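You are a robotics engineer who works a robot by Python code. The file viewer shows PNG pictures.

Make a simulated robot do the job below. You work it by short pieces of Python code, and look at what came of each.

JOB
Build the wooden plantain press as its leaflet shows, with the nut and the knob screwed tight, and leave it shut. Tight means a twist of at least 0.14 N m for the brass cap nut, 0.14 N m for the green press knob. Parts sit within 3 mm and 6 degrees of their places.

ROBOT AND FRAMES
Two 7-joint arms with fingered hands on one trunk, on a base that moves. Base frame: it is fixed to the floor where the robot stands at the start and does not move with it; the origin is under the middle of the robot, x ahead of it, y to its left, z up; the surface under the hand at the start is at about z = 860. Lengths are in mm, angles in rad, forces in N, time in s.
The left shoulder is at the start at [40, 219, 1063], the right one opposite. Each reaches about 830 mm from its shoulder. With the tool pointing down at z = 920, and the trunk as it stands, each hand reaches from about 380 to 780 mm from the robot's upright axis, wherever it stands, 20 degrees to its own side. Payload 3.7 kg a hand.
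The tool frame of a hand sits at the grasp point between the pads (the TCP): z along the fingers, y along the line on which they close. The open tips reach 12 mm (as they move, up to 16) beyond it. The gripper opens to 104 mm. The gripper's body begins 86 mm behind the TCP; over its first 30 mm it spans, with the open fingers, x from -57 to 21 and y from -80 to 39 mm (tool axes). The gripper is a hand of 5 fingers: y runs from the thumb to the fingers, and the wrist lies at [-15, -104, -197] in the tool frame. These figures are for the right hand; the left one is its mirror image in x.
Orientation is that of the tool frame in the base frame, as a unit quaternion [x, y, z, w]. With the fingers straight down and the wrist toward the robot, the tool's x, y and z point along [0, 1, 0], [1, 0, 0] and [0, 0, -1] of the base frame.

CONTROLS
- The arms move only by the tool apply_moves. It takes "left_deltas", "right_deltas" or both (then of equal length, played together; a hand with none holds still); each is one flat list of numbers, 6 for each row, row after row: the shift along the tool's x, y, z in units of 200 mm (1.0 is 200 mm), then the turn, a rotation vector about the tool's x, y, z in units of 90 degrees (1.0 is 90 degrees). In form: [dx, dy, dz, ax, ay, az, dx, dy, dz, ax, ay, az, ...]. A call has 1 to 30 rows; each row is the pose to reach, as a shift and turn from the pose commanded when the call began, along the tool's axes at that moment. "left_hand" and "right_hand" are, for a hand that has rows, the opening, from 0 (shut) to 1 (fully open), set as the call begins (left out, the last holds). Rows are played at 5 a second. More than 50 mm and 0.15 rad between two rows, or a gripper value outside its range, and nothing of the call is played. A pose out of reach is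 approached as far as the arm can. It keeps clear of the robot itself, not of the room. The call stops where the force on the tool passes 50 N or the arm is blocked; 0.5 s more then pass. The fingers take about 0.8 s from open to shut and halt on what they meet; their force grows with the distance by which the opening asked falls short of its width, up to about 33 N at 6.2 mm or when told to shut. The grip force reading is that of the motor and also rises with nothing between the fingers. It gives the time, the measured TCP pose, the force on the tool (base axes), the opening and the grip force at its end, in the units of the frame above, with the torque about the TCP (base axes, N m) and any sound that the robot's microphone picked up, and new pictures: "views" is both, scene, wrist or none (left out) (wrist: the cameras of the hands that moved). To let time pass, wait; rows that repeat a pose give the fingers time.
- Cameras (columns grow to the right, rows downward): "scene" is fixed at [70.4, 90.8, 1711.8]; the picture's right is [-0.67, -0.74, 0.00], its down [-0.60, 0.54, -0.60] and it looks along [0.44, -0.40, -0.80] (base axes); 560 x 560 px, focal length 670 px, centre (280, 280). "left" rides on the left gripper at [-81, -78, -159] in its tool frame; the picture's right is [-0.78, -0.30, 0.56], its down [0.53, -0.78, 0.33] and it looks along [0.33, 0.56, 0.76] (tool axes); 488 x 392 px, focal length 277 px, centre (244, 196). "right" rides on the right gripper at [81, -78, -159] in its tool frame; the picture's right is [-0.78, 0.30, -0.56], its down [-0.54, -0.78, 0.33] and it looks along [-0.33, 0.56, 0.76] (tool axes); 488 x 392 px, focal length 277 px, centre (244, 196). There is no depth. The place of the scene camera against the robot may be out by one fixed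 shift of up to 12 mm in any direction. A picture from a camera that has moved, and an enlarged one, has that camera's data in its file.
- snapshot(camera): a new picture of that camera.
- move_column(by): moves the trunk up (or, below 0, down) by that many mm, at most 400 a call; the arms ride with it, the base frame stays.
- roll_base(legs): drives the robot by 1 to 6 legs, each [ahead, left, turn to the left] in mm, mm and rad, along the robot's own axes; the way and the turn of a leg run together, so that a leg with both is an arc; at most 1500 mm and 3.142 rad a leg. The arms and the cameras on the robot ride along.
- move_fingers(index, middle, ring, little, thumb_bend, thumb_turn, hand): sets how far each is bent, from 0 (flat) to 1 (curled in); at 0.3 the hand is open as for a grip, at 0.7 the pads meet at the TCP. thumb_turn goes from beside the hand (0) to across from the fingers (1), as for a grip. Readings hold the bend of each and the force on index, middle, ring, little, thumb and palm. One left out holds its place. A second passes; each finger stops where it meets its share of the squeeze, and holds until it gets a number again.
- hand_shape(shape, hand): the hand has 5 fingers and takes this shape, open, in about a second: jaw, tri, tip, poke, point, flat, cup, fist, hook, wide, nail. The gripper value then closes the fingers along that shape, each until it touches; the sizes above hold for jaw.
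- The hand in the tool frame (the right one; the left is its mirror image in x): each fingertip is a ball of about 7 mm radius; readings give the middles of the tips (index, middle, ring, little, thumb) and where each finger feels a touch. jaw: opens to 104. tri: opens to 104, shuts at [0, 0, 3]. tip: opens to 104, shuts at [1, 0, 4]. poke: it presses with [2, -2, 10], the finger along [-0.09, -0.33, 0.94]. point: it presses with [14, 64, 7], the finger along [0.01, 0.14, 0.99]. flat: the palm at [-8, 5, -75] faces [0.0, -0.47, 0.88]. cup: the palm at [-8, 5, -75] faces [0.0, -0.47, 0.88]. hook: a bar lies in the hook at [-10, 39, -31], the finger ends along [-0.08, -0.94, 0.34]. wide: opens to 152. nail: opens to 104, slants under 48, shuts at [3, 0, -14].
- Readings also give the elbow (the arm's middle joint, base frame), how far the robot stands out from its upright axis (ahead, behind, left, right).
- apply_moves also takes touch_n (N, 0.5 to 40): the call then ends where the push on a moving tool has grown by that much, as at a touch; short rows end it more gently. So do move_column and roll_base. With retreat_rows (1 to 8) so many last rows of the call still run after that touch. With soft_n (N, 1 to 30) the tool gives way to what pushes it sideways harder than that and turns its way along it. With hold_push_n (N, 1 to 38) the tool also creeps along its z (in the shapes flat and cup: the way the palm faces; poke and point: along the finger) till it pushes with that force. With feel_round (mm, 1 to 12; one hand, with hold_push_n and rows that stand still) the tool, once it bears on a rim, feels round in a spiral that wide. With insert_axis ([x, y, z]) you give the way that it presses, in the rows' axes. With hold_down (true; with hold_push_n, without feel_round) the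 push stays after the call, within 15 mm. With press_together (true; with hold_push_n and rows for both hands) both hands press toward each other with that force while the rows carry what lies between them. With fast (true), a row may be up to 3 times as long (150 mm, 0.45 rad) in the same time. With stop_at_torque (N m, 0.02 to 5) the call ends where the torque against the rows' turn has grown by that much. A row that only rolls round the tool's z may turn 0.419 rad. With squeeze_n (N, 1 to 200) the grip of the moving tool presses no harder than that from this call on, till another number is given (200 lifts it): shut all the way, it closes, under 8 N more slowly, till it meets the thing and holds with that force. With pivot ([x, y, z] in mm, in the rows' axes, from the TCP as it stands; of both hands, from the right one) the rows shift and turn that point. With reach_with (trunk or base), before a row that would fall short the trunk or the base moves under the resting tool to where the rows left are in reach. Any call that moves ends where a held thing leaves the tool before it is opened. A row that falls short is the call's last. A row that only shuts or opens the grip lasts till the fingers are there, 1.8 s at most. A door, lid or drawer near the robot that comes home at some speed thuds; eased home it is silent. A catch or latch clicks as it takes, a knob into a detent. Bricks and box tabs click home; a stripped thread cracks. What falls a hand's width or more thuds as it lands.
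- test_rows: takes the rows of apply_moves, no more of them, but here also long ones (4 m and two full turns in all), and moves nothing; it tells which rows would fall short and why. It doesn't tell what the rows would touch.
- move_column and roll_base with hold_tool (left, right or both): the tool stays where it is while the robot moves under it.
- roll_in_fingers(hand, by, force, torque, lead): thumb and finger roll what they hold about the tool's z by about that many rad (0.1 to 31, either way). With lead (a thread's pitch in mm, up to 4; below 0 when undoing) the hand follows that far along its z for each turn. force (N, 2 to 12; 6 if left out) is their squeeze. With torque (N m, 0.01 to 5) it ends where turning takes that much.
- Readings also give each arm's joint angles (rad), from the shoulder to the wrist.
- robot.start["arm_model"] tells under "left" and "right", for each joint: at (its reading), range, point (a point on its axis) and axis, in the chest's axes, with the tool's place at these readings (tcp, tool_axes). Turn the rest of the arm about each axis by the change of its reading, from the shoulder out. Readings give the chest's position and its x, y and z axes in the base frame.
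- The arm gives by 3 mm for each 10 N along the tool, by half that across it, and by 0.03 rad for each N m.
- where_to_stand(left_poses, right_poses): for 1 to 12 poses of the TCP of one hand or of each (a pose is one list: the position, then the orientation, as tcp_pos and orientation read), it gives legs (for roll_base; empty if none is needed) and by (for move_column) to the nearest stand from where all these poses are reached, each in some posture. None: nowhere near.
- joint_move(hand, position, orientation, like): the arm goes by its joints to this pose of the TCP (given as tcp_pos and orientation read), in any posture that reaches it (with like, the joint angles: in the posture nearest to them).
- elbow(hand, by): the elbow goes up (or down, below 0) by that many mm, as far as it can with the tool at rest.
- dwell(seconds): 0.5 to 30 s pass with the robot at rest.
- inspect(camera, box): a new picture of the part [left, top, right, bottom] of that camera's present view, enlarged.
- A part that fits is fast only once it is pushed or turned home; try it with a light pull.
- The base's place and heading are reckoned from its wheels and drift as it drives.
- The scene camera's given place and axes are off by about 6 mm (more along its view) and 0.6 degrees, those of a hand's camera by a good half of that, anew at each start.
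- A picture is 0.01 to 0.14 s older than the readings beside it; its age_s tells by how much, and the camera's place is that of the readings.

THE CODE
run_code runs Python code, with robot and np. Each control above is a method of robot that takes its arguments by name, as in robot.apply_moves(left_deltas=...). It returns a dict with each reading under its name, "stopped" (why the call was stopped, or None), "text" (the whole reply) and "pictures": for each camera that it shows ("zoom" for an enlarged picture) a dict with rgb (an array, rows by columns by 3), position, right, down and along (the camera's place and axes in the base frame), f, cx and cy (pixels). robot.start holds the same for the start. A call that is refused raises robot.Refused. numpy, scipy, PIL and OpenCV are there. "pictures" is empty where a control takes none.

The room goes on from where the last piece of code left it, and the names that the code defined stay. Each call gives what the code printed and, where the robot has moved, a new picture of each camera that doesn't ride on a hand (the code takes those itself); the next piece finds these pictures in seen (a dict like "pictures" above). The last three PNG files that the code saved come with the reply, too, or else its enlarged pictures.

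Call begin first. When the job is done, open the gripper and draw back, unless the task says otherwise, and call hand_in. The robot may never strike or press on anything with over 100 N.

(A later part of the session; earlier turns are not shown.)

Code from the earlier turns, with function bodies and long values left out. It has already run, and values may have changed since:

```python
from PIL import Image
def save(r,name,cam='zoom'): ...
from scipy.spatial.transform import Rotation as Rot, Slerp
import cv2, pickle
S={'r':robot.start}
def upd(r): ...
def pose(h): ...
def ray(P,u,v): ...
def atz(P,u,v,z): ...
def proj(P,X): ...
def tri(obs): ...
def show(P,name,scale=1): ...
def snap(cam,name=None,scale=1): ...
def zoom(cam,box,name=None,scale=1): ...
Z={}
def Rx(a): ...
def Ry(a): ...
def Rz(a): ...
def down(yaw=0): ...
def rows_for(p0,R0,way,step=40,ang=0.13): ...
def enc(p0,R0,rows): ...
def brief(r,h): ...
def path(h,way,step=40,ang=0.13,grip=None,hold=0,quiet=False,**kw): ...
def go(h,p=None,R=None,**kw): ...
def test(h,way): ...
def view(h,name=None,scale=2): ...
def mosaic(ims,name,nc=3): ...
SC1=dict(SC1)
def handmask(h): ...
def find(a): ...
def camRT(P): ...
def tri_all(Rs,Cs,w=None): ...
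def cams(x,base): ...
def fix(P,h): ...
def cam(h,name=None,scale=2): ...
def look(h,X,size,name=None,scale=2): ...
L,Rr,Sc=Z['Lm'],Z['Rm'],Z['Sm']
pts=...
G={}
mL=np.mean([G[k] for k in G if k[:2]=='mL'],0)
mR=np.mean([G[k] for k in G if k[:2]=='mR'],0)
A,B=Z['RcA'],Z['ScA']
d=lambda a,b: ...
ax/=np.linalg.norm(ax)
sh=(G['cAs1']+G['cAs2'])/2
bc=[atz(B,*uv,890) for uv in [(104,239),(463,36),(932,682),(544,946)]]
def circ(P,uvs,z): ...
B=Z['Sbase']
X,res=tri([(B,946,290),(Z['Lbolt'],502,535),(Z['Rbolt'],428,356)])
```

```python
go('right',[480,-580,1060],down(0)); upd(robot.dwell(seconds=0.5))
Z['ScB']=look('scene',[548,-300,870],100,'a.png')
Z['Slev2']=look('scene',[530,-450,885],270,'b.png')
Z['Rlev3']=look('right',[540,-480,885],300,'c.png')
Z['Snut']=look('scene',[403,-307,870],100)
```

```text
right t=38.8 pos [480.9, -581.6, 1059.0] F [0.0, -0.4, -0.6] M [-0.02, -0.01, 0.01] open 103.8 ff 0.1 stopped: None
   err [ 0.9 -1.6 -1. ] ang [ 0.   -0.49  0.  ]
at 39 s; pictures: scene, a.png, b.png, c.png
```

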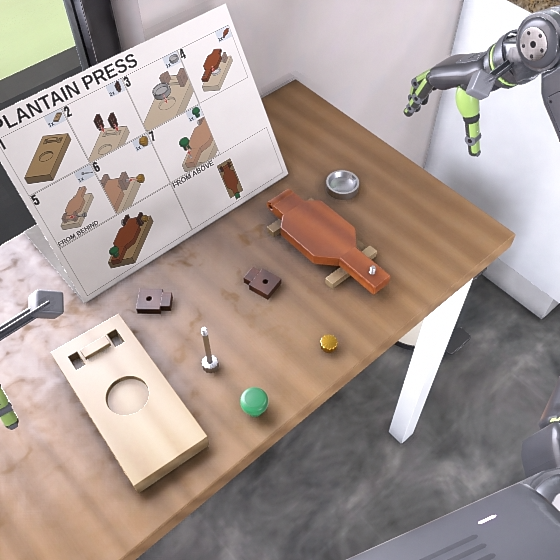

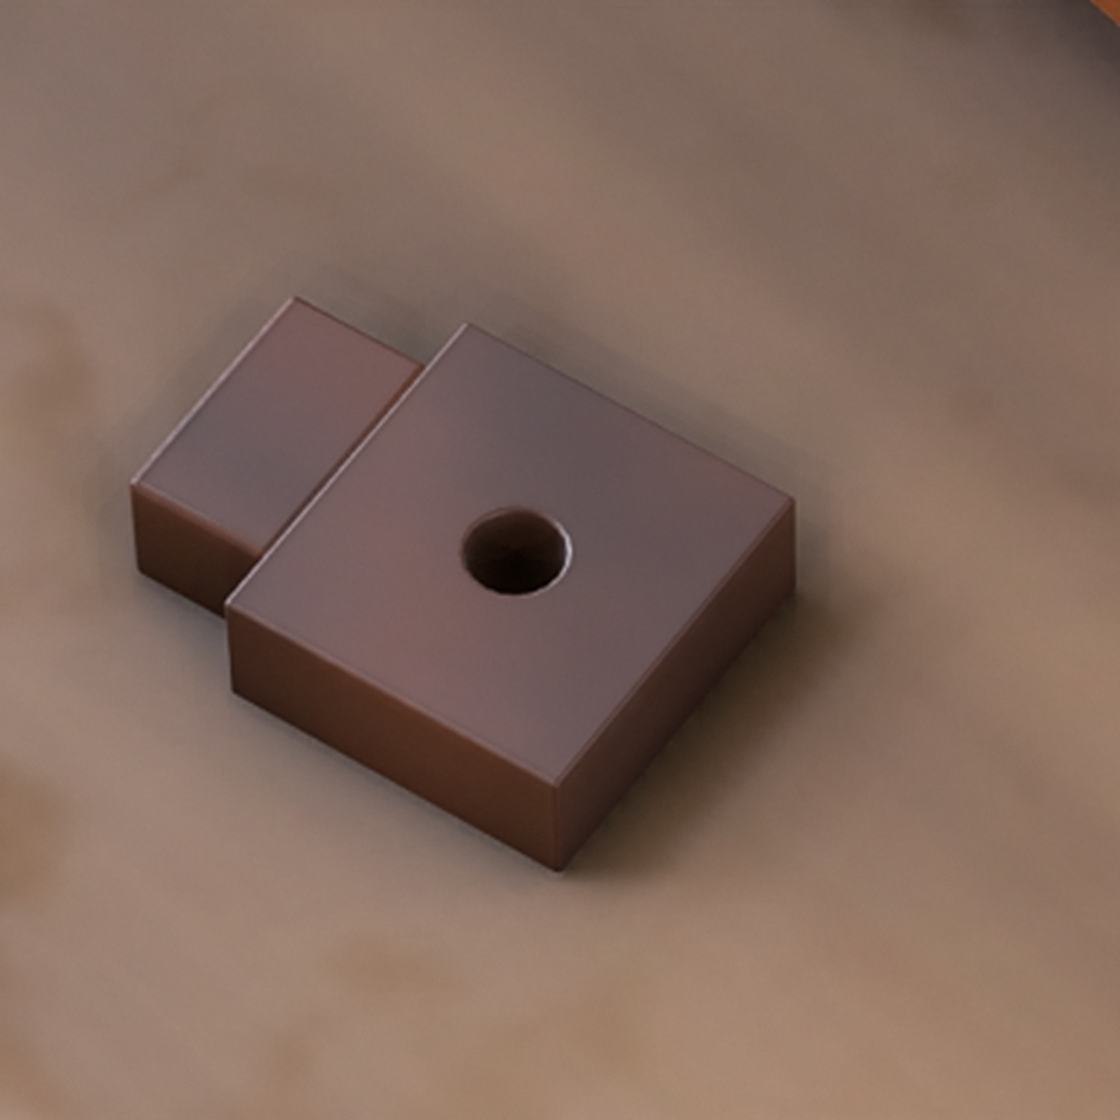

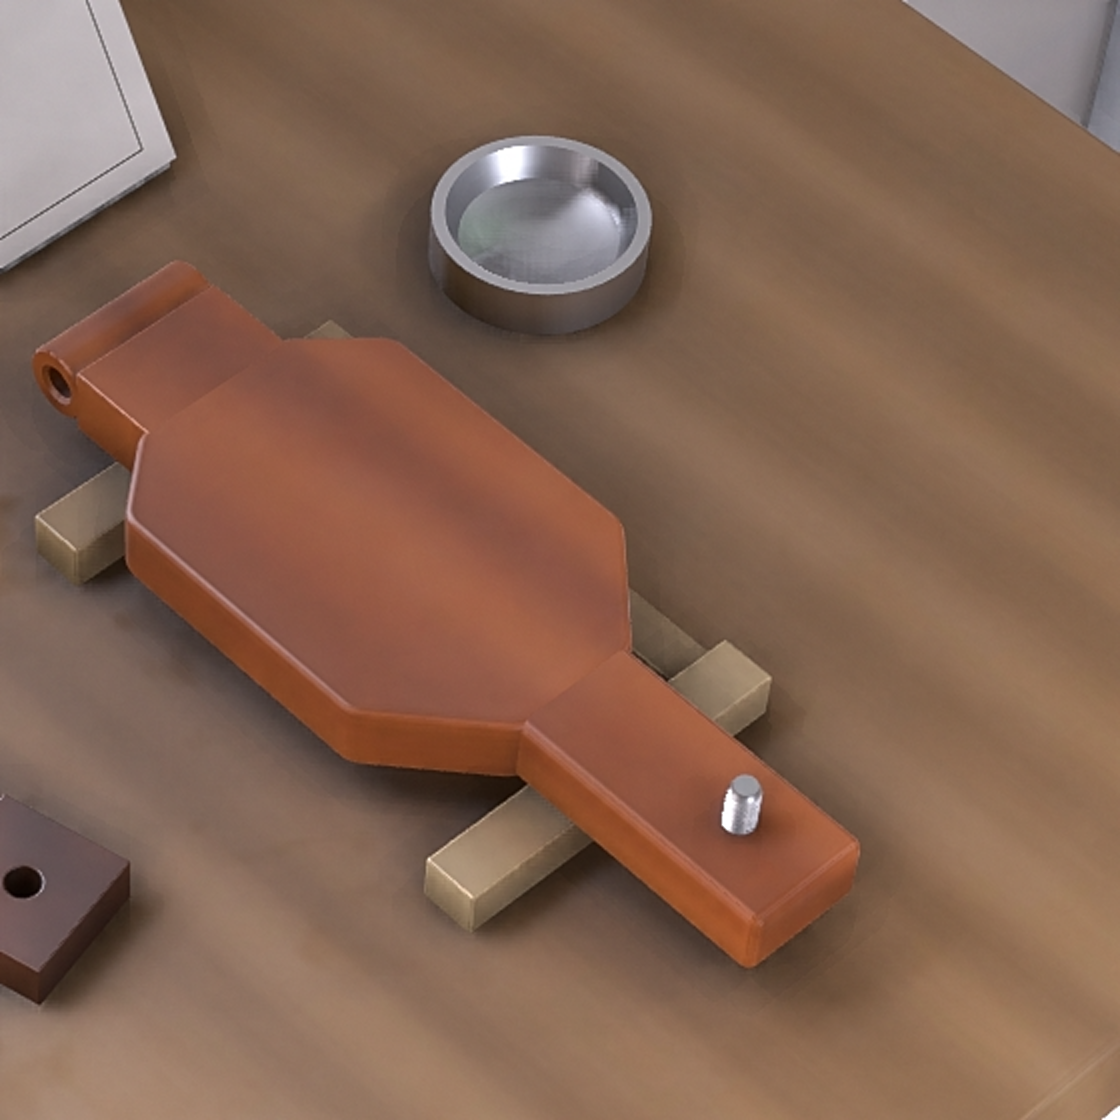

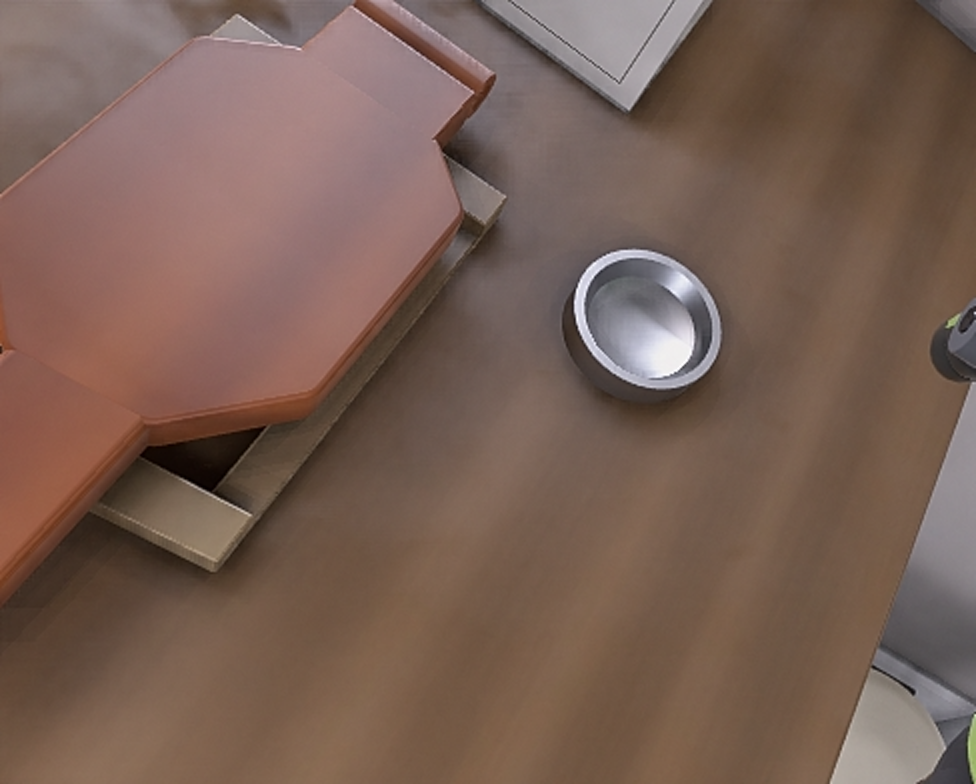

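```python
A,B=Z['RcB'],Z['ScB']
for k,(a,b) in dict(s1=((305,94),(226,604)),s2=((725,243),(466,323)),h1=((168,431),(557,783)),h2=((612,571),(795,498)),t2=((702,92),(294,297)),hole=((458,336),(517,551))).items():
    X,res=tri([(A,*a),(B,*b)]); G['cB'+k]=X; print(k,X.round(1),res)
ax=(G['cBs1']+G['cBs2']-G['cBh1']-G['cBh2']);ax/=np.linalg.norm(ax); sh=(G['cBs1']+G['cBs2'])/2
print('len',d('cBh1','cBs1'),d('cBh2','cBs2'),'wid',d('cBs1','cBs2'),d('cBh1','cBh2'))
print('axis',ax,np.degrees(np.arctan2(ax[1],ax[0])),'hole from shoulder',(G['cBhole']-sh)@ax,'tenon len',(G['cBt2']-sh)@ax)
S2,R2,R3,R1=Z['Slev2'],Z['Rlev2'],Z['Rlev3'],Z['Rlev']
lv=dict(neckFL=[(S2,78,374),(R2,526,34),(R3,352,7),(R1,540,312)],neckFR=[(S2,212,285),(R2,627,102),(R3,474,92),(R1,706,587)],
 neckNL=[(S2,147,431),(R2,497,87),(R3,303,48),(R1,448,458)],neckNR=[(S2,284,341),(R2,606,160),(R3,436,140),(R1,623,742)],
 wFL=[(S2,130,517),(R2,420,92),(R1,291,425)], wNL=[(S2,350,710),(R2,307,297)], wNR=[(S2,624,525),(R2,555,447),(R3,316,391)], wFR=[(S2,397,339),(R2,634,233),(R3,462,212)],
 hL=[(S2,526,723),(R2,339,436)],hR=[(S2,630,651),(R2,443,492),(R3,143,419)],eL=[(S2,755,918),(R2,198,722)],eR=[(S2,859,845),(R2,321,772)],
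 stud=[(S2,745,786),(R2,321,654)],holeL=[(S2,57,381),(R1,515,267)],cup=[(S2,541,215),(R2,767,307),(R3,647,319)],
 crad=[(S2,727,641),(R3,251,515)])
for k,o in lv.items():
    X,res=tri(o); G['lv'+k]=X; print(k,X.round(1),res)
zc=G['lvcup'][2]
print('cup',circ(S2,[(431,213),(541,136),(652,217),(543,294)],zc),circ(R3,[(573,305),(637,249),(721,335),(656,389)],zc))
print('nut',tri([(Z['Rnut'],150,303),(Z['Lnut'],760,446)]))
Image.fromarray(Z['Snut']['rgb']).save('a.png')
Z['Sknob']=look('scene',[396,-156,875],100,'b.png')
```

```text
s1 [ 562.3 -272.7  873.5] [[0.2, -0.4], [0.3, 0.3]]
s2 [ 571.8 -309.   873.5] [[0.3, -0.6], [0.5, 0.5]]
h1 [ 527.8 -281.6  874.1] [[-0.3, 0.7], [-0.6, -0.5]]
h2 [ 536.9 -317.7  874.4] [[-0.2, 0.5], [-0.4, -0.3]]
t2 [ 584.3 -299.3  873.5] [[0.5, -0.9], [0.7, 0.8]]
hole [ 549.  -295.4  874.3] [[-0.2, 0.5], [-0.4, -0.3]]
len 35.6 35.9 wid 37.5 37.2
axis [ 0.969  0.245 -0.022] 14.209380386806945 hole from shoulder -18.533630068561784 tenon len 14.689043968996705
neckFL [ 646.8 -398.3  893. ] [[0.2, 1.2], [-0.1, -0.3], [0.7, -0.6], [-0.0, 1.4]]
neckFR [ 646.1 -442.5  894.3] [[0.2, 0.8], [0.4, 2.4], [-0.1, -1.5], [1.0, -3.9]]
neckNL [ 620.6 -397.7  894.1] [[0.1, 1.3], [0.9, 0.4], [-0.8, 0.1], [2.1, -2.1]]
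neckNR [ 620.9 -443.6  893.5] [[-0.3, 0.1], [-0.0, 1.5], [0.1, -0.9], [0.3, -1.4]]
wFL [ 602.1 -375.8  894.6] [[0.5, 2.3], [0.5, -0.6], [2.8, 0.1]]
wNL [ 525. -376.  893.] [[0.8, 0.5], [0.2, -0.7]]
wNR [ 523.2 -464.   893.3] [[-2.0, -2.3], [0.8, -2.4], [-2.6, 4.6]]
wFR [ 602.1 -463.6  894.5] [[-2.3, 1.4], [1.9, 1.7], [-0.5, -0.6]]
hL [ 493.1 -401.1  897.3] [[-1.0, -0.3], [0.0, 0.9]]
hR [ 494.1 -436.2  894.4] [[-2.5, -1.1], [0.6, 0.3], [-1.2, 2.0]]
eL [ 418.8 -400.7  897.3] [[2.1, -0.1], [-0.6, -1.9]]
eR [ 419.2 -435.7  893. ] [[1.0, -0.2], [-0.4, -0.8]]
stud [ 441.  -418.1  909.2] [[-0.3, 0.0], [0.1, 0.3]]
holeL [ 659.7 -402.6  876.9] [[1.1, 0.9], [1.4, -2.0]]
cup [ 619.1 -533.8  876.9] [[1.2, 3.0], [0.8, -0.2], [0.8, -1.3]]
crad [ 490.5 -468.8  874.4] [[-0.8, -0.5], [-0.3, 0.8]]
cup (array([ 620.31 , -534.674]), np.float64(57.10491826163911), array([ 0.1, -0.1,  0.1, -0.1])) (array([ 619.62, -534.51]), np.float64(57.30483261362166), array([ 0.1, -0.1,  0.1, -0.1]))
nut (array([ 403.945, -291.86 ,  877.418]), [[1.4, -3.5], [3.1, -0.3]])
at 39 s; pictures: a.png, b.png
```

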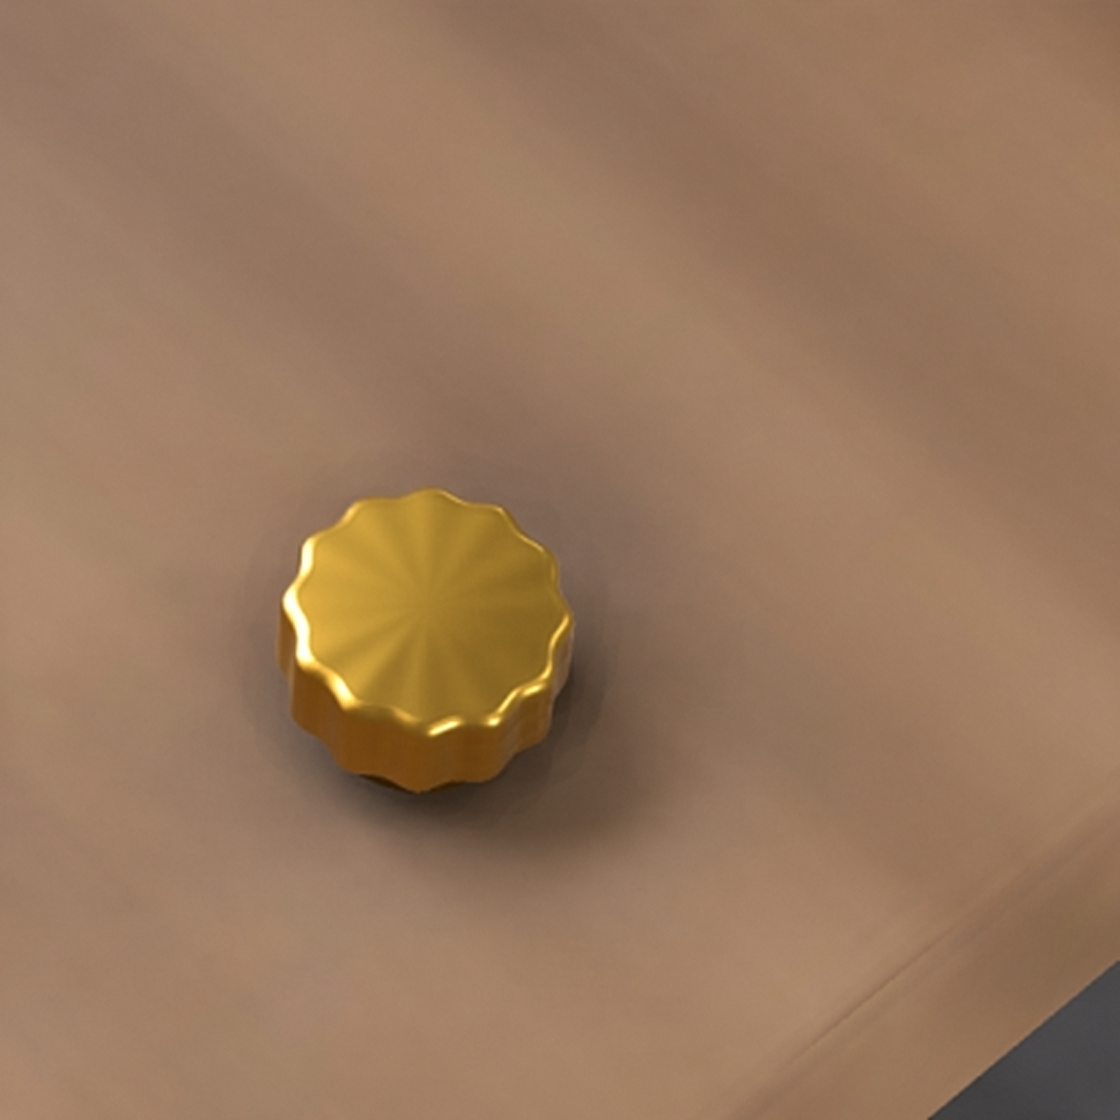

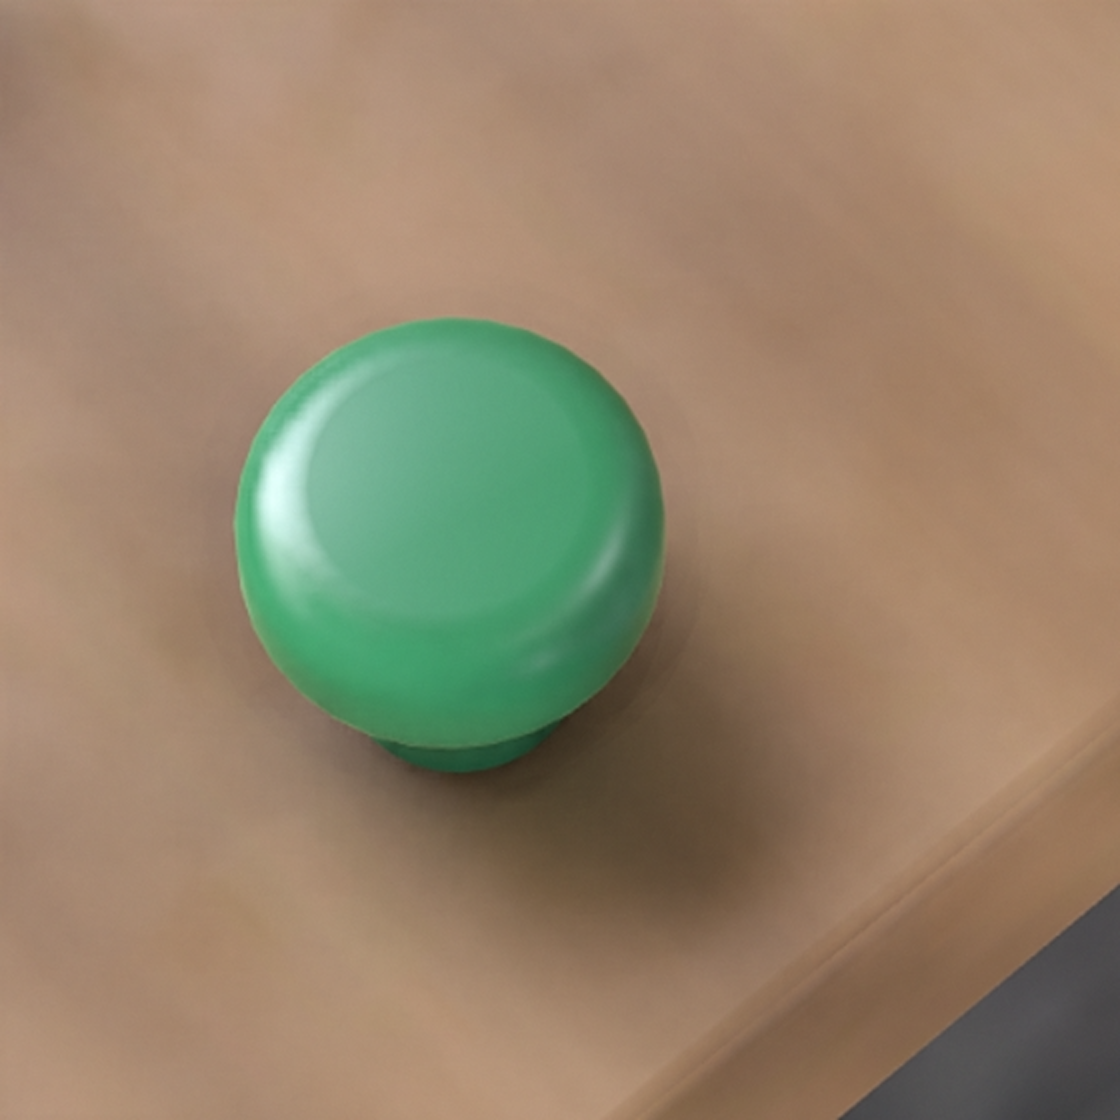

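```python
go('right',[450,-380,1080],down(0))
def grip(h,g,n=1,**kw):
    r=upd(robot.apply_moves(**{h+'_deltas':[0.]*6*n,h+'_hand':float(g)},**kw)); fing(h); return r
def fing(h):
    r=S['r']; print(' ',h,r[h+'_shape'],'open',r[h+'_opening'],'ff',r[h+'_finger_force'],'bend',r[h+'_bend'],'forces',r[h+'_finger forces'],'\n    tips',r[h+'_fingertips'],'stopped',r['stopped'])
ims=[]
for sh in ('tri','tip','nail'):
    upd(robot.hand_shape(shape=sh,hand='right')); fing('right')
    grip('right',0.5); grip('right',0.36)
    ims.append(look('scene',[430,-380,1130],260,scale=1)['rgb']); ims.append(cam('right',scale=1)['rgb'])
    grip('right',0.22);grip('right',0.08)
mosaic(ims[0::2]+ims[1::2],'a.png')
```

```text
right t=41.0 pos [451.0, -378.9, 1081.5] F [-0.8, -0.5, -0.4] M [-0.01, 0.0, -0.03] open 103.8 ff 0.0 stopped: None
   err [1.  1.1 1.5] ang [ 0.    0.   -0.24]
  right tri open 101.8 ff 0.0 bend [0.31, 0.3, 0.93, 0.93, 0.3, 0.97] forces [0.1, 0.1, 0.0, 0.1, 0.1, 0.1] 
    tips [[9.0, 58.1, 2.4], [-9.1, 58.7, 3.9], [-25.1, -7.3, -51.8], [-36.2, -9.2, -57.0], [-0.2, -58.7, 2.1]] stopped None
  right tri open 48.9 ff 0.1 bend [0.5, 0.51, 0.95, 0.96, 0.52, 1.0] forces [0.1, 0.1, 0.1, 0.0, 0.0, 0.0] 
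    tips [[8.7, 32.8, 4.2], [-9.6, 31.5, 2.8], [-25.1, -6.7, -56.3], [-36.3, -7.9, -62.3], [0.1, -32.8, 3.0]] stopped None
  right tri open 33.6 ff 0.0 bend [0.56, 0.56, 0.95, 0.96, 0.58, 1.0] forces [0.0, 0.0, 0.0, 0.0, 0.1, 0.0] 
    tips [[9.0, 25.4, 4.7], [-8.9, 25.7, 4.9], [-25.1, -6.7, -56.3], [-36.3, -7.9, -62.3], [0.1, -23.6, 3.2]] stopped None
  right tri open 21.7 ff 0.1 bend [0.66, 0.65, 0.96, 0.97, 0.65, 1.0] forces [0.0, 0.1, 0.0, 0.0, 0.1, 0.0] 
    tips [[8.5, 14.0, 2.0], [-9.4, 14.5, 1.9], [-24.5, -7.4, -57.4], [-36.5, -7.9, -63.1], [1.0, -8.9, 1.0]] stopped None
  right tri open 8.2 ff 0.0 bend [0.67, 0.67, 0.95, 0.96, 0.67, 1.0] forces [0.0, 0.1, 0.1, 0.0, 0.0, 0.0] 
    tips [[9.4, 11.6, 4.3], [-9.1, 10.5, 4.1], [-25.6, -6.8, -54.7], [-36.4, -8.0, -62.8], [0.3, -11.7, 2.5]] stopped None
  right tip open 93.1 ff 0.1 bend [0.31, 0.92, 0.95, 0.96, 0.33, 0.97] forces [0.0, 0.1, 0.1, 0.1, 0.0, 0.0] 
    tips [[2.7, 58.6, 2.9], [-9.0, -4.4, -44.9], [-25.6, -6.8, -54.7], [-36.4, -8.0, -62.8], [0.1, -59.4, 1.5]] stopped None
  right tip open 49.7 ff 0.1 bend [0.5, 0.93, 0.95, 0.96, 0.52, 1.0] forces [0.1, 0.0, 0.1, 0.0, 0.0, 0.0] 
    tips [[1.7, 31.8, 3.7], [-9.4, -3.5, -46.8], [-25.6, -6.8, -54.7], [-35.9, -8.3, -61.9], [-0.5, -32.9, 3.0]] stopped None
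  right tip open 31.9 ff 0.1 bend [0.56, 0.93, 0.95, 0.96, 0.58, 1.0] forces [0.0, 0.0, 0.0, 0.1, 0.0, 0.0] 
    tips [[1.1, 25.1, 3.4], [-9.4, -3.5, -46.8], [-25.6, -6.8, -54.7], [-35.9, -8.3, -61.9], [-0.1, -25.3, 2.5]] stopped None
  right tip open 20.7 ff 0.1 bend [0.61, 0.93, 0.95, 0.96, 0.62, 1.0] forces [0.0, 0.0, 0.1, 0.0, 0.0, 0.0] 
    tips [[0.2, 18.4, 4.5], [-9.4, -3.5, -46.8], [-25.6, -6.8, -54.7], [-35.9, -8.3, -61.9], [0.2, -18.9, 3.1]] stopped None
  right tip open 8.9 ff 0.1 bend [0.69, 0.93, 0.95, 0.96, 0.67, 1.0] forces [0.0, 0.0, 0.0, 0.0, 0.1, 0.1] 
    tips [[0.5, 9.1, 3.7], [-9.4, -3.5, -46.8], [-25.0, -7.3, -56.4], [-35.9, -8.3, -61.9], [0.5, -10.1, 3.5]] stopped None
  right nail open 99.2 ff 0.0 bend [0.3, 0.93, 0.95, 0.96, 0.33, 0.98] forces [0.0, 0.0, 0.1, 0.0, 0.0, 0.1] 
    tips [[-0.3, 57.9, 2.1], [-9.4, -3.5, -46.8], [-24.6, -7.2, -55.4], [-35.9, -8.3, -61.9], [-0.7, -58.0, 2.0]] stopped None
  right nail open 51.9 ff 0.1 bend [0.57, 0.93, 0.95, 0.96, 0.38, 1.0] forces [0.1, 0.0, 0.1, 0.0, 0.0, 0.0] 
    tips [[1.5, 31.7, -11.5], [-9.4, -3.5, -46.8], [-25.6, -7.5, -55.5], [-36.2, -7.7, -61.7], [0.3, -33.1, -12.0]] stopped None
  right nail open 35.8 ff 0.1 bend [0.69, 0.93, 0.95, 0.96, 0.45, 1.0] forces [0.1, 0.0, 0.0, 0.0, 0.1, 0.1] 
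    tips [[1.8, 23.9, -14.0], [-9.4, -3.5, -46.8], [-25.4, -6.6, -54.8], [-36.3, -8.8, -62.4], [1.4, -25.7, -14.9]] stopped None
  right nail open 22.2 ff 0.0 bend [0.72, 0.93, 0.95, 0.96, 0.5, 1.0] forces [0.1, 0.1, 0.0, 0.1, 0.0, 0.0] 
    tips [[3.3, 18.2, -14.1], [-9.4, -3.5, -46.8], [-24.0, -7.8, -56.5], [-37.1, -7.8, -61.7], [2.9, -20.2, -14.7]] stopped None
  right nail open 8.4 ff 0.1 bend [0.74, 0.93, 0.95, 0.96, 0.5, 1.0] forces [0.1, 0.1, 0.1, 0.0, 0.0, 0.1] 
    tips [[4.2, 11.0, -13.3], [-9.4, -3.5, -46.8], [-24.8, -7.1, -54.8], [-36.3, -8.1, -62.3], [2.6, -12.6, -15.6]] stopped None
at 59 s; pictures: scene, a.png
```

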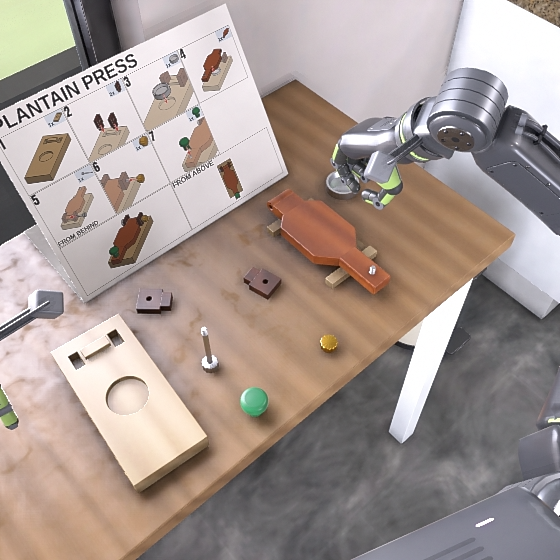

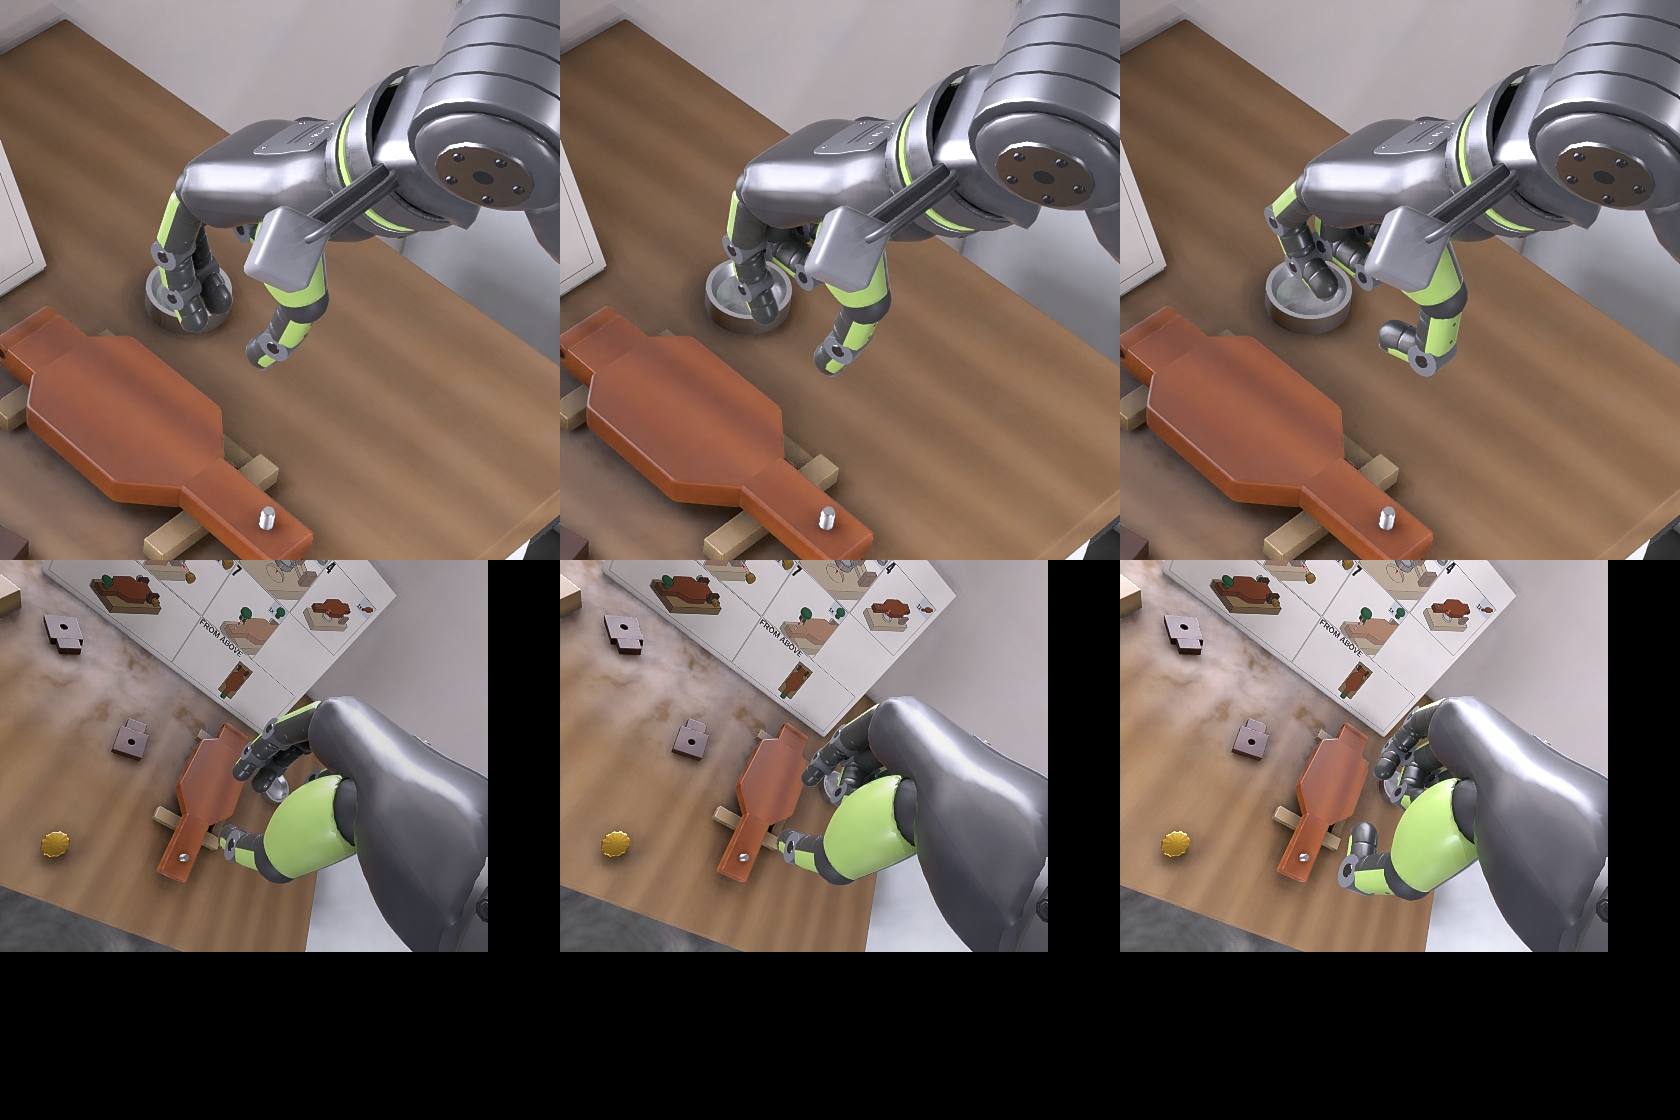

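```python
upd(robot.hand_shape(shape='tip',hand='right'))
upd(robot.hand_shape(shape='tip',hand='left')); grip('left',0.55,3)
UP=np.array([0,0,1.])
def az(a): return np.array([np.cos(np.radians(a)),np.sin(np.radians(a)),0])
def tilted(h,phi,a):
    "fingers point toward azimuth phi, a deg off vertical; a>0: index side low"
    t=az(phi); s,c=np.sin(np.radians(a)),np.cos(np.radians(a))
    z=s*t-c*UP; x=(c*t+s*UP)*(1 if h=='left' else -1); return np.array([x,np.cross(z,x),z]).T
BY=-4.75; eL=az(BY); eW=az(BY+90)
cB=np.array([549.2,-295.3,867]); cA=np.array([642.4,-141.5,867])
RpB=tilted('left',14.2,45); RplL=tilted('left',BY+90,-45); RplR=tilted('right',BY-90,-45)
print(RpB,RplL,RplR,sep='\n')
test('left',[([520,-100,1080],down(-40)),(cB+[0,0,170],RpB),(cB,RpB),(cB+[0,0,170],RpB),([560,-100,1060],down(-20)),(mR+[0,0,100],RplL),(mR+[0,0,18],RplL),(mL+[0,0,18],RplL)])
test('right',[(cB+[0,0,170],tilted('right',-40,45)),(cB,tilted('right',-40,45)),(cB+[0,0,170],tilted('right',-40,45)),(mR+[0,0,130],RplR),(mR+[0,0,18],RplR)])
test('left',[(cA+[0,0,150],down(-43)),(cA,down(-43)),(cA+[0,0,150],down(-43)),([600,-250,1000],down(40)),([600,-250,867],down(40))])
test('right',[(cA+[0,0,150],down(47)),(cA,down(47)),(cA+[0,0,150],down(137)),(cA,down(137)),(cA+[0,0,150],down(137)),([600,-250,1000],down(0)),([600,-250,867],down(-40))])
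```

```text
left tip open 57.2 ff 0.0 bend [0.48, 0.93, 0.95, 0.96, 0.48, 1.0] forces [0.1, 0.0, 0.0, 0.0, 0.0, 0.0] 
    tips [[-0.8, 34.4, 4.0], [9.0, -4.2, -47.2], [24.8, -7.4, -54.8], [35.8, -7.6, -62.9], [0.1, -36.4, 3.0]] stopped None
[[ 0.686  0.245  0.686]
 [ 0.173 -0.969  0.173]
 [ 0.707  0.    -0.707]]
[[ 0.059  0.997 -0.059]
 [ 0.705 -0.083 -0.705]
 [-0.707  0.    -0.707]]
[[ 0.059  0.997  0.059]
 [ 0.705 -0.083  0.705]
 [ 0.707  0.    -0.707]]
left hand would fall short: row 2, 3, 4, 5 (row 2: the arm would meet the robot's body; short by 35.0 mm and 0.175 rad; another posture of the arm reaches the last pose; with reach_with the robot looks for a place from which the rows are in reach)
left fingertips at the last pose, as now bent (base frame): [[648.0, -6.0, 905.0], [612.0, 40.0, 934.0], [610.0, 57.0, 928.0], [610.0, 70.0, 925.0], [576.0, 1.0, 905.0]]
every row is in reach
right fingertips at the last pose, as now bent (base frame): [[662.0, -62.0, 904.0], [599.0, -98.0, 933.0], [595.0, -115.0, 928.0], [593.0, -128.0, 925.0], [547.0, -53.0, 905.0]]
left hand would fall short: row 1, 2, 3, 4, 5 (row 1: joint 2 at its end (1 is at the shoulder); short by 14.0 mm and 0.035 rad; no clear posture reaches the last pose from here; it does with the base 141.0 mm ahead and -141.0 to the left; with reach_with the robot looks for a place from which the rows are in reach)
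left fingertips at the last pose, as now bent (base frame): [[629.0, -228.0, 862.0], [593.0, -246.0, 913.0], [580.0, -235.0, 921.0], [572.0, -228.0, 928.0], [573.0, -274.0, 863.0]]
right hand would fall short: row 3, 4, 5, 6 (row 3: the arm is stretched; short by 85.0 mm and 0.89 rad; another posture of the arm reaches the last pose; with reach_with the robot looks for a place from which the rows are in reach)
right fingertips at the last pose, as now bent (base frame): [[643.0, -284.0, 863.0], [591.0, -252.0, 913.0], [578.0, -263.0, 921.0], [570.0, -270.0, 928.0], [553.0, -210.0, 864.0]]
at 62 s; pictures: scene
```

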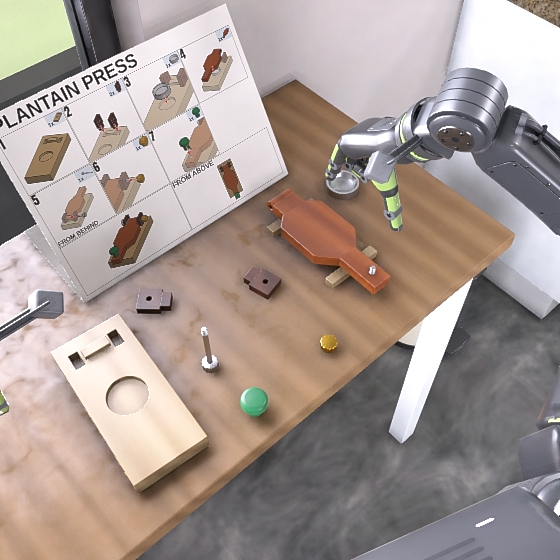

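```python
grip('right',0.38,3)
hp=[([480,-300,1120],down(0)),([480,-300,1120],down(45)),([480,-300,1120],down(85)),([500,-280,1120],Rx(45)@down(0)),([500,-280,1150],Rx(75)@down(0)),([520,-280,1180],Rz(-40)@Rx(70)@down(0)),([540,-280,1180],Ry(-60)@down(0)),([540,-280,1180],Rz(50)@Ry(-70)@down(0)),([500,-330,1120],tilted('right',-40,45)),([500,-330,1120],tilted('right',-90,45)),([500,-330,1120],down(-45))]
for i in range(0,len(hp),4): test('right',hp[i:i+4])
```

```text
right tip open 38.7 ff 0.1 bend [0.54, 0.93, 0.95, 0.96, 0.55, 1.0] forces [0.0, 0.0, 0.0, 0.0, 0.0, 0.0] 
    tips [[0.1, 26.8, 3.6], [-9.4, -3.5, -46.8], [-24.8, -7.1, -54.8], [-36.3, -8.1, -62.3], [-0.3, -27.7, 3.6]] stopped None
every row is in reach
right fingertips at the last pose, as now bent (base frame): [[526.0, -275.0, 1116.0], [496.0, -318.0, 1146.0], [493.0, -335.0, 1140.0], [492.0, -347.0, 1137.0], [471.0, -276.0, 1116.0]]
every row is in reach
right fingertips at the last pose, as now bent (base frame): [[548.0, -268.0, 1203.0], [517.0, -319.0, 1191.0], [524.0, -335.0, 1191.0], [528.0, -348.0, 1192.0], [535.0, -283.0, 1151.0]]
every row is in reach
right fingertips at the last pose, as now bent (base frame): [[519.0, -347.0, 1115.0], [490.0, -332.0, 1166.0], [477.0, -341.0, 1174.0], [469.0, -348.0, 1181.0], [480.0, -308.0, 1116.0]]
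at 64 s; pictures: scene
```

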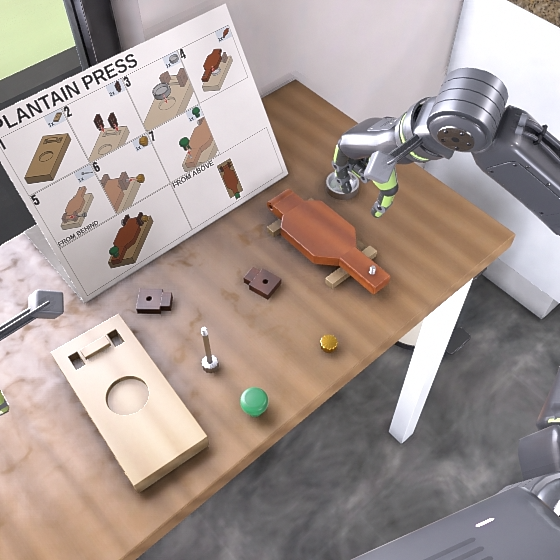

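```python
HV=[]
for p,R in hp:
    r=go('right',p,R,quiet=True)
    P=cam('scene'); Q=cam('right'); P['tp']=Q['tp2'];P['tR']=Q['tR2']; HV.append(P); print(Q['tp2'],S['r']['right_elbow'])
    if r['stopped']: break
mosaic([P['rgb'] for P in HV],'a.png',4)
```

```text
[ 480.515 -298.255 1119.02 ] [214.9, -472.6, 1132.3]
[ 479.972 -300.339 1119.188] [222.9, -470.3, 1115.9]
[ 478.877 -300.574 1120.2  ] [258.8, -438.2, 1132.6]
[ 501.04  -281.239 1121.011] [163.7, -509.4, 1087.7]
[ 500.454 -279.373 1149.766] [136.0, -523.6, 1065.2]
[ 519.055 -278.501 1179.116] [125.6, -521.3, 1085.7]
[ 539.341 -278.793 1179.467] [150.9, -515.5, 1087.2]
[ 541.466 -281.485 1179.037] [120.1, -518.1, 1135.1]
[ 498.465 -329.554 1119.541] [96.5, -494.6, 1216.9]
[ 500.084 -332.719 1120.808] [269.4, -438.6, 1065.8]
[ 501.886 -332.613 1119.883] [275.1, -437.7, 1060.4]
at 86 s; pictures: scene
```

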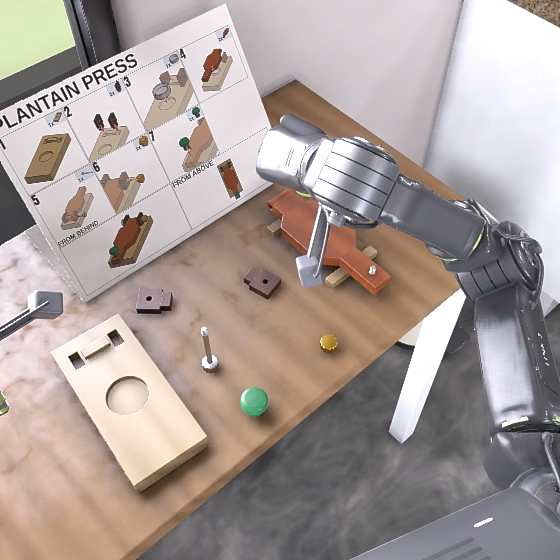

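```python
from scipy import ndimage as ndi
bg=SC1['rgb'].astype(float)
masks=[]
for P in HV:
    im=P['rgb'].astype(float); g=np.median((im[380:540,150:300]+1)/(bg[380:540,150:300]+1),axis=(0,1))
    df=np.abs(cv2.GaussianBlur(im/g,(3,3),0)-cv2.GaussianBlur(bg,(3,3),0)).max(2)>18
    df=ndi.binary_opening(df,iterations=1); df=ndi.binary_closing(df,iterations=2)
    lab,n=ndi.label(~df); sz=np.bincount(lab.ravel()); df|=(sz[lab]<250)
    masks.append(df)
gx,gy,gz=np.arange(-80,120,2.),np.arange(-190,80,2.),np.arange(-270,24,2.)
GG=np.stack(np.meshgrid(gx,gy,gz,indexing='ij'),-1).reshape(-1,3); miss=np.zeros(len(GG),int)
for P,m in zip(HV,masks):
    uv=proj(P,P['tp']+GG@P['tR'].T).astype(int); ok=(uv>=0).all(1)&(uv<560).all(1)
    miss[ok]+=~m[uv[ok,1],uv[ok,0]]
occ=(miss<=0).reshape(len(gx),len(gy),len(gz))
occ=ndi.binary_closing(occ,iterations=1)
import matplotlib; matplotlib.use('Agg'); import matplotlib.pyplot as plt
fig,axs=plt.subplots(1,3,figsize=(18,8))
axs[0].imshow(occ.sum(1).T**.5,extent=[-81,119,23,-271]);axs[0].set_xlabel('x');axs[0].set_ylabel('z')
axs[1].imshow(occ.sum(0).T**.5,extent=[-191,79,23,-271]);axs[1].set_xlabel('y')
axs[2].imshow(occ.sum(2).T**.5,extent=[-81,119,79,-191]);axs[2].set_xlabel('x');axs[2].set_ylabel('y')
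for a in axs:a.grid(alpha=.4)
plt.tight_layout();plt.savefig('b.png',dpi=85)
ov=[]
for P,m in zip(HV,masks):
    o=P['rgb'].copy(); o[m^ndi.binary_erosion(m)]=[255,0,0]; ov.append(o[40:440,120:540])
mosaic(ov,'c.png',4)
```

```text
Traceback (most recent call last):
  File "code24", line 18, in <module>
    import matplotlib; matplotlib.use('Agg'); import matplotlib.pyplot as plt
    ^^^^^^^^^^^^^^^^^
ModuleNotFoundError: No module named 'matplotlib'
at 86 s; pictures: none, as the robot has not moved
```

```python
def panel(A,g1,g2,l1,l2,s=3):
    im=(255*np.clip(A.T/A.max(),0,1)**.4).astype(np.uint8); im=cv2.resize(im,None,fx=2*s,fy=2*s,interpolation=cv2.INTER_NEAREST); im=np.dstack([im]*3).copy()
    for v in range(-300,200,20):
        u=int((v-g1[0]+1)*s); w=int((v-g2[0]+1)*s); c=(255,60,60) if v==0 else (60,120,255)
        cv2.line(im,(u,0),(u,im.shape[0]),c,1); cv2.line(im,(0,w),(im.shape[1],w),c,1)
        cv2.putText(im,str(v),(u+2,12),0,.4,(255,255,0)); cv2.putText(im,str(v),(0,w-2),0,.4,(255,255,0))
    cv2.putText(im,l1+' right, '+l2+' down',(40,40),0,.6,(0,255,0),2); return im
ps=[panel(occ.sum(1),gx,gz,'x','z'),panel(occ.sum(0),gy,gz,'y','z'),panel(occ.sum(2),gx,gy,'x','y')]
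H=max(p.shape[0] for p in ps); Image.fromarray(np.hstack([np.pad(p,((0,H-p.shape[0]),(0,5),(0,0))) for p in ps])).save('b.png')
ov=[]
for P,m in zip(HV,masks):
    o=P['rgb'].copy(); o[m^ndi.binary_erosion(m)]=[255,0,0]; ov.append(o[40:440,120:540])
mosaic(ov,'c.png',4)
```

```text
at 86 s; pictures: c.png
```

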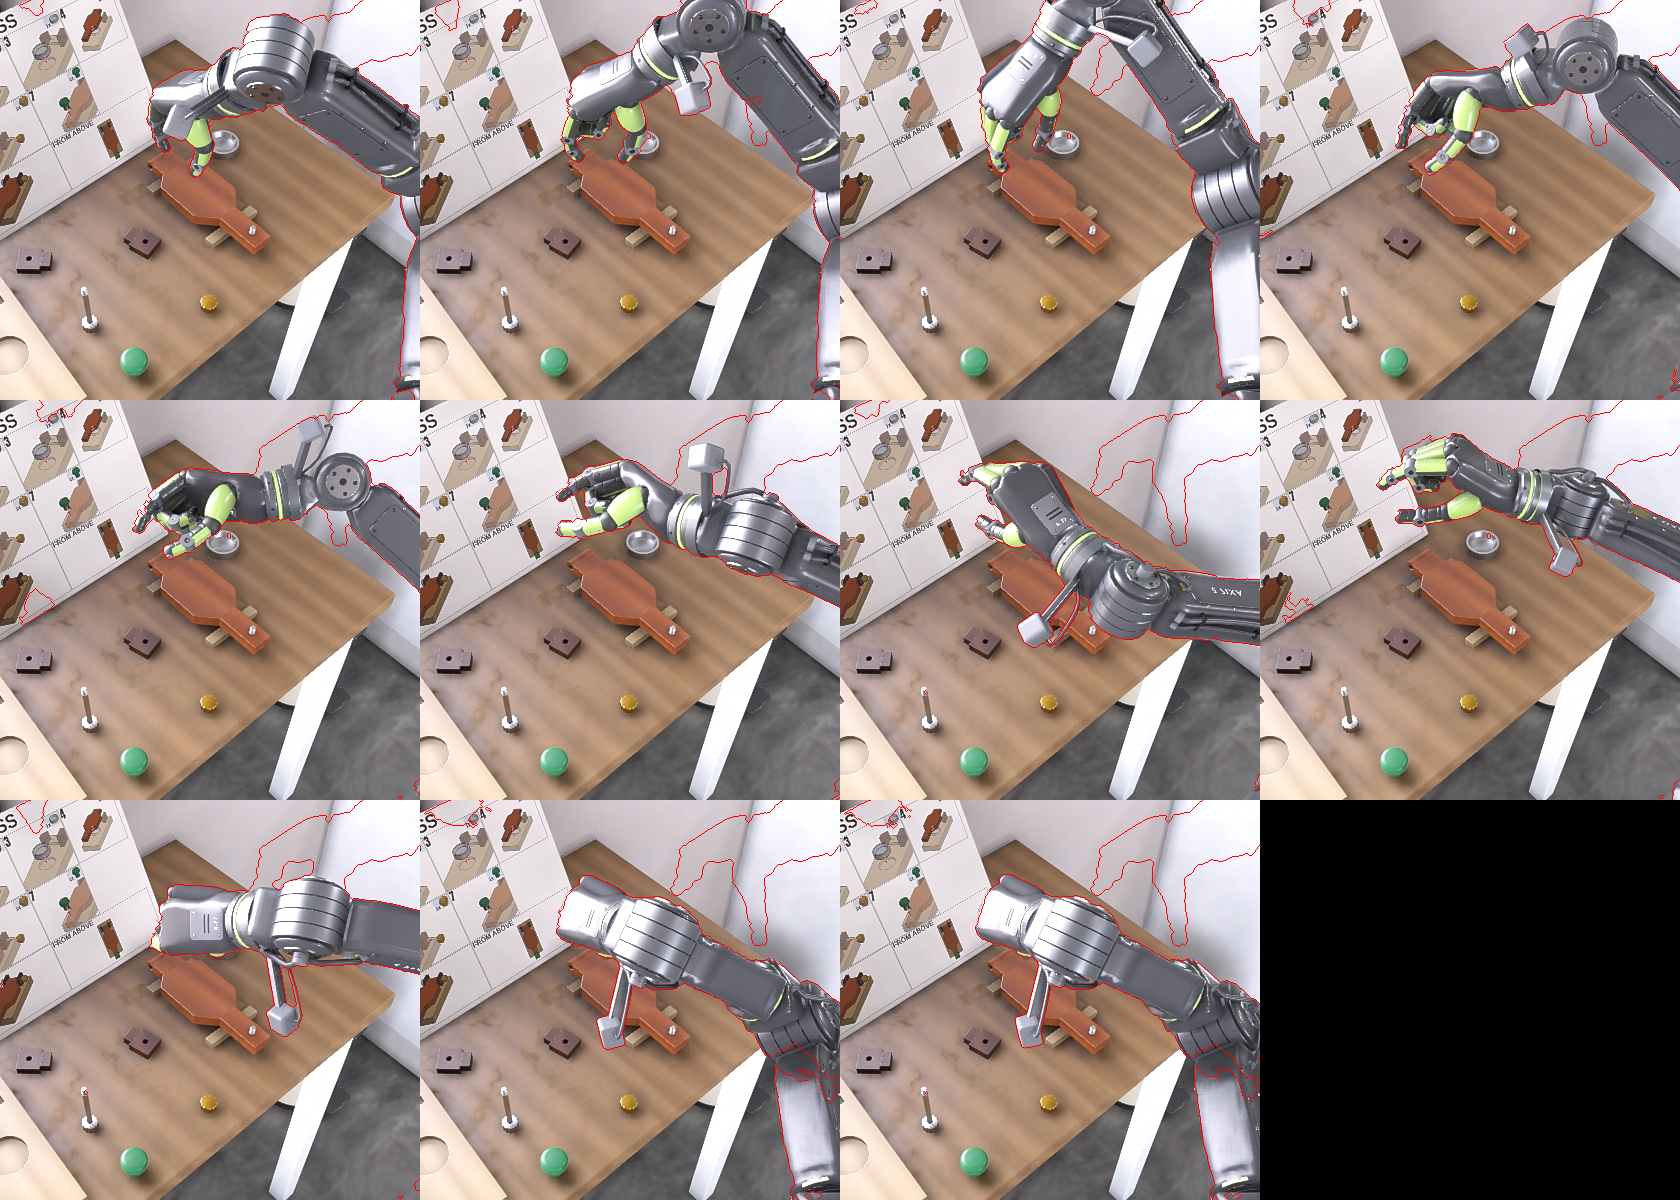

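```python
for P,(p,R) in zip(HV,hp): print(np.degrees(Rot.from_matrix(P['tR']@R.T).as_rotvec()).round(1))
print(r['text'])
Image.fromarray(np.hstack([np.pad(p,((0,H-p.shape[0]),(0,5),(0,0))) for p in ps[:2]])).save('b.png')
Image.fromarray(ps[2]).save('c.png')
```

```text
[0.2 0.1 0.5]
[ 0.  -0.   0.1]
[-0.2 -0.2 -0.2]
[ 0.2  0.  -0.5]
[0.  0.1 0. ]
[-0.2  0.1 -0.1]
[ 0.  -0.3  0.3]
[ 0.2  0.1 -0.2]
[-0.1 -0.1  0. ]
[ 0.1  0.2 21.9]
[-46.1   9.4  62.9]
time: 85.7
left_tcp_pos: [558.7, 109.8, 1039.3]
left_orientation: [0.708, 0.706, 0.0, 0.001]
left_contact_force: [0.3, 0.1, 0.8]
left_moment: [0.05, 0.0, -0.03]
left_opening: 57.2
left_finger_force: 0.0
left_shape: tip
left_bend: [0.48, 0.93, 0.95, 0.96, 0.48, 1.0]
left_finger forces: [0.0, 0.0, 0.1, 0.0, 0.0, 0.0]
left_fingertips: [[-0.8, 34.4, 4.0], [9.0, -4.2, -47.2], [24.8, -7.4, -54.8], [35.8, -7.6, -62.9], [0.1, -36.4, 3.0]]
left_joint angles: [1.808, 0.532, -1.332, 1.583, 1.22, -1.59, 1.004]
left_elbow: [315.2, 364.5, 1133.5]
right_tcp_pos: [502.0, -332.4, 1120.0]
right_orientation: [0.521, 0.764, -0.213, 0.314]
right_contact_force: [0.1, 0.0, -0.1]
right_moment: [-0.02, -0.02, 0.0]
right_opening: 38.9
right_finger_force: 0.1
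right_shape: tip
right_bend: [0.54, 0.93, 0.95, 0.96, 0.55, 1.0]
right_finger forces: [0.0, 0.1, 0.0, 0.1, 0.0, 0.1]
right_fingertips: [[0.1, 26.8, 3.6], [-9.4, -3.5, -46.8], [-24.8, -7.1, -54.8], [-36.3, -8.1, -62.3], [-0.3, -27.7, 3.6]]
right_joint angles: [1.503, 0.799, -0.698, 1.934, -2.405, 2.005, 3.023]
right_elbow: [275.1, -437.7, 1060.4]
right hand out of reach, approached as far as the arm can: row 1 (row 1: joint 6, 7 at its end (1 is at the shoulder); short by 1.0 mm and 0.122 rad)
right joints allow a turn about the tool's z of: [0.0, -2.269]
trunk travel left (down, up): [-300.0, 171.0]
robot x, y, heading: [-1.5, 0.6, -0.001]
stands out: [614.0, 398.0, 435.0, 518.0]
chest position: [2.0, -1.1, 1062.4]
chest axes: [[1.0, 0.0, -0.0021], [0.0, 1.0, 0.0006], [0.0021, -0.0006, 1.0]]
at 86 s; pictures: b.png, c.png
```

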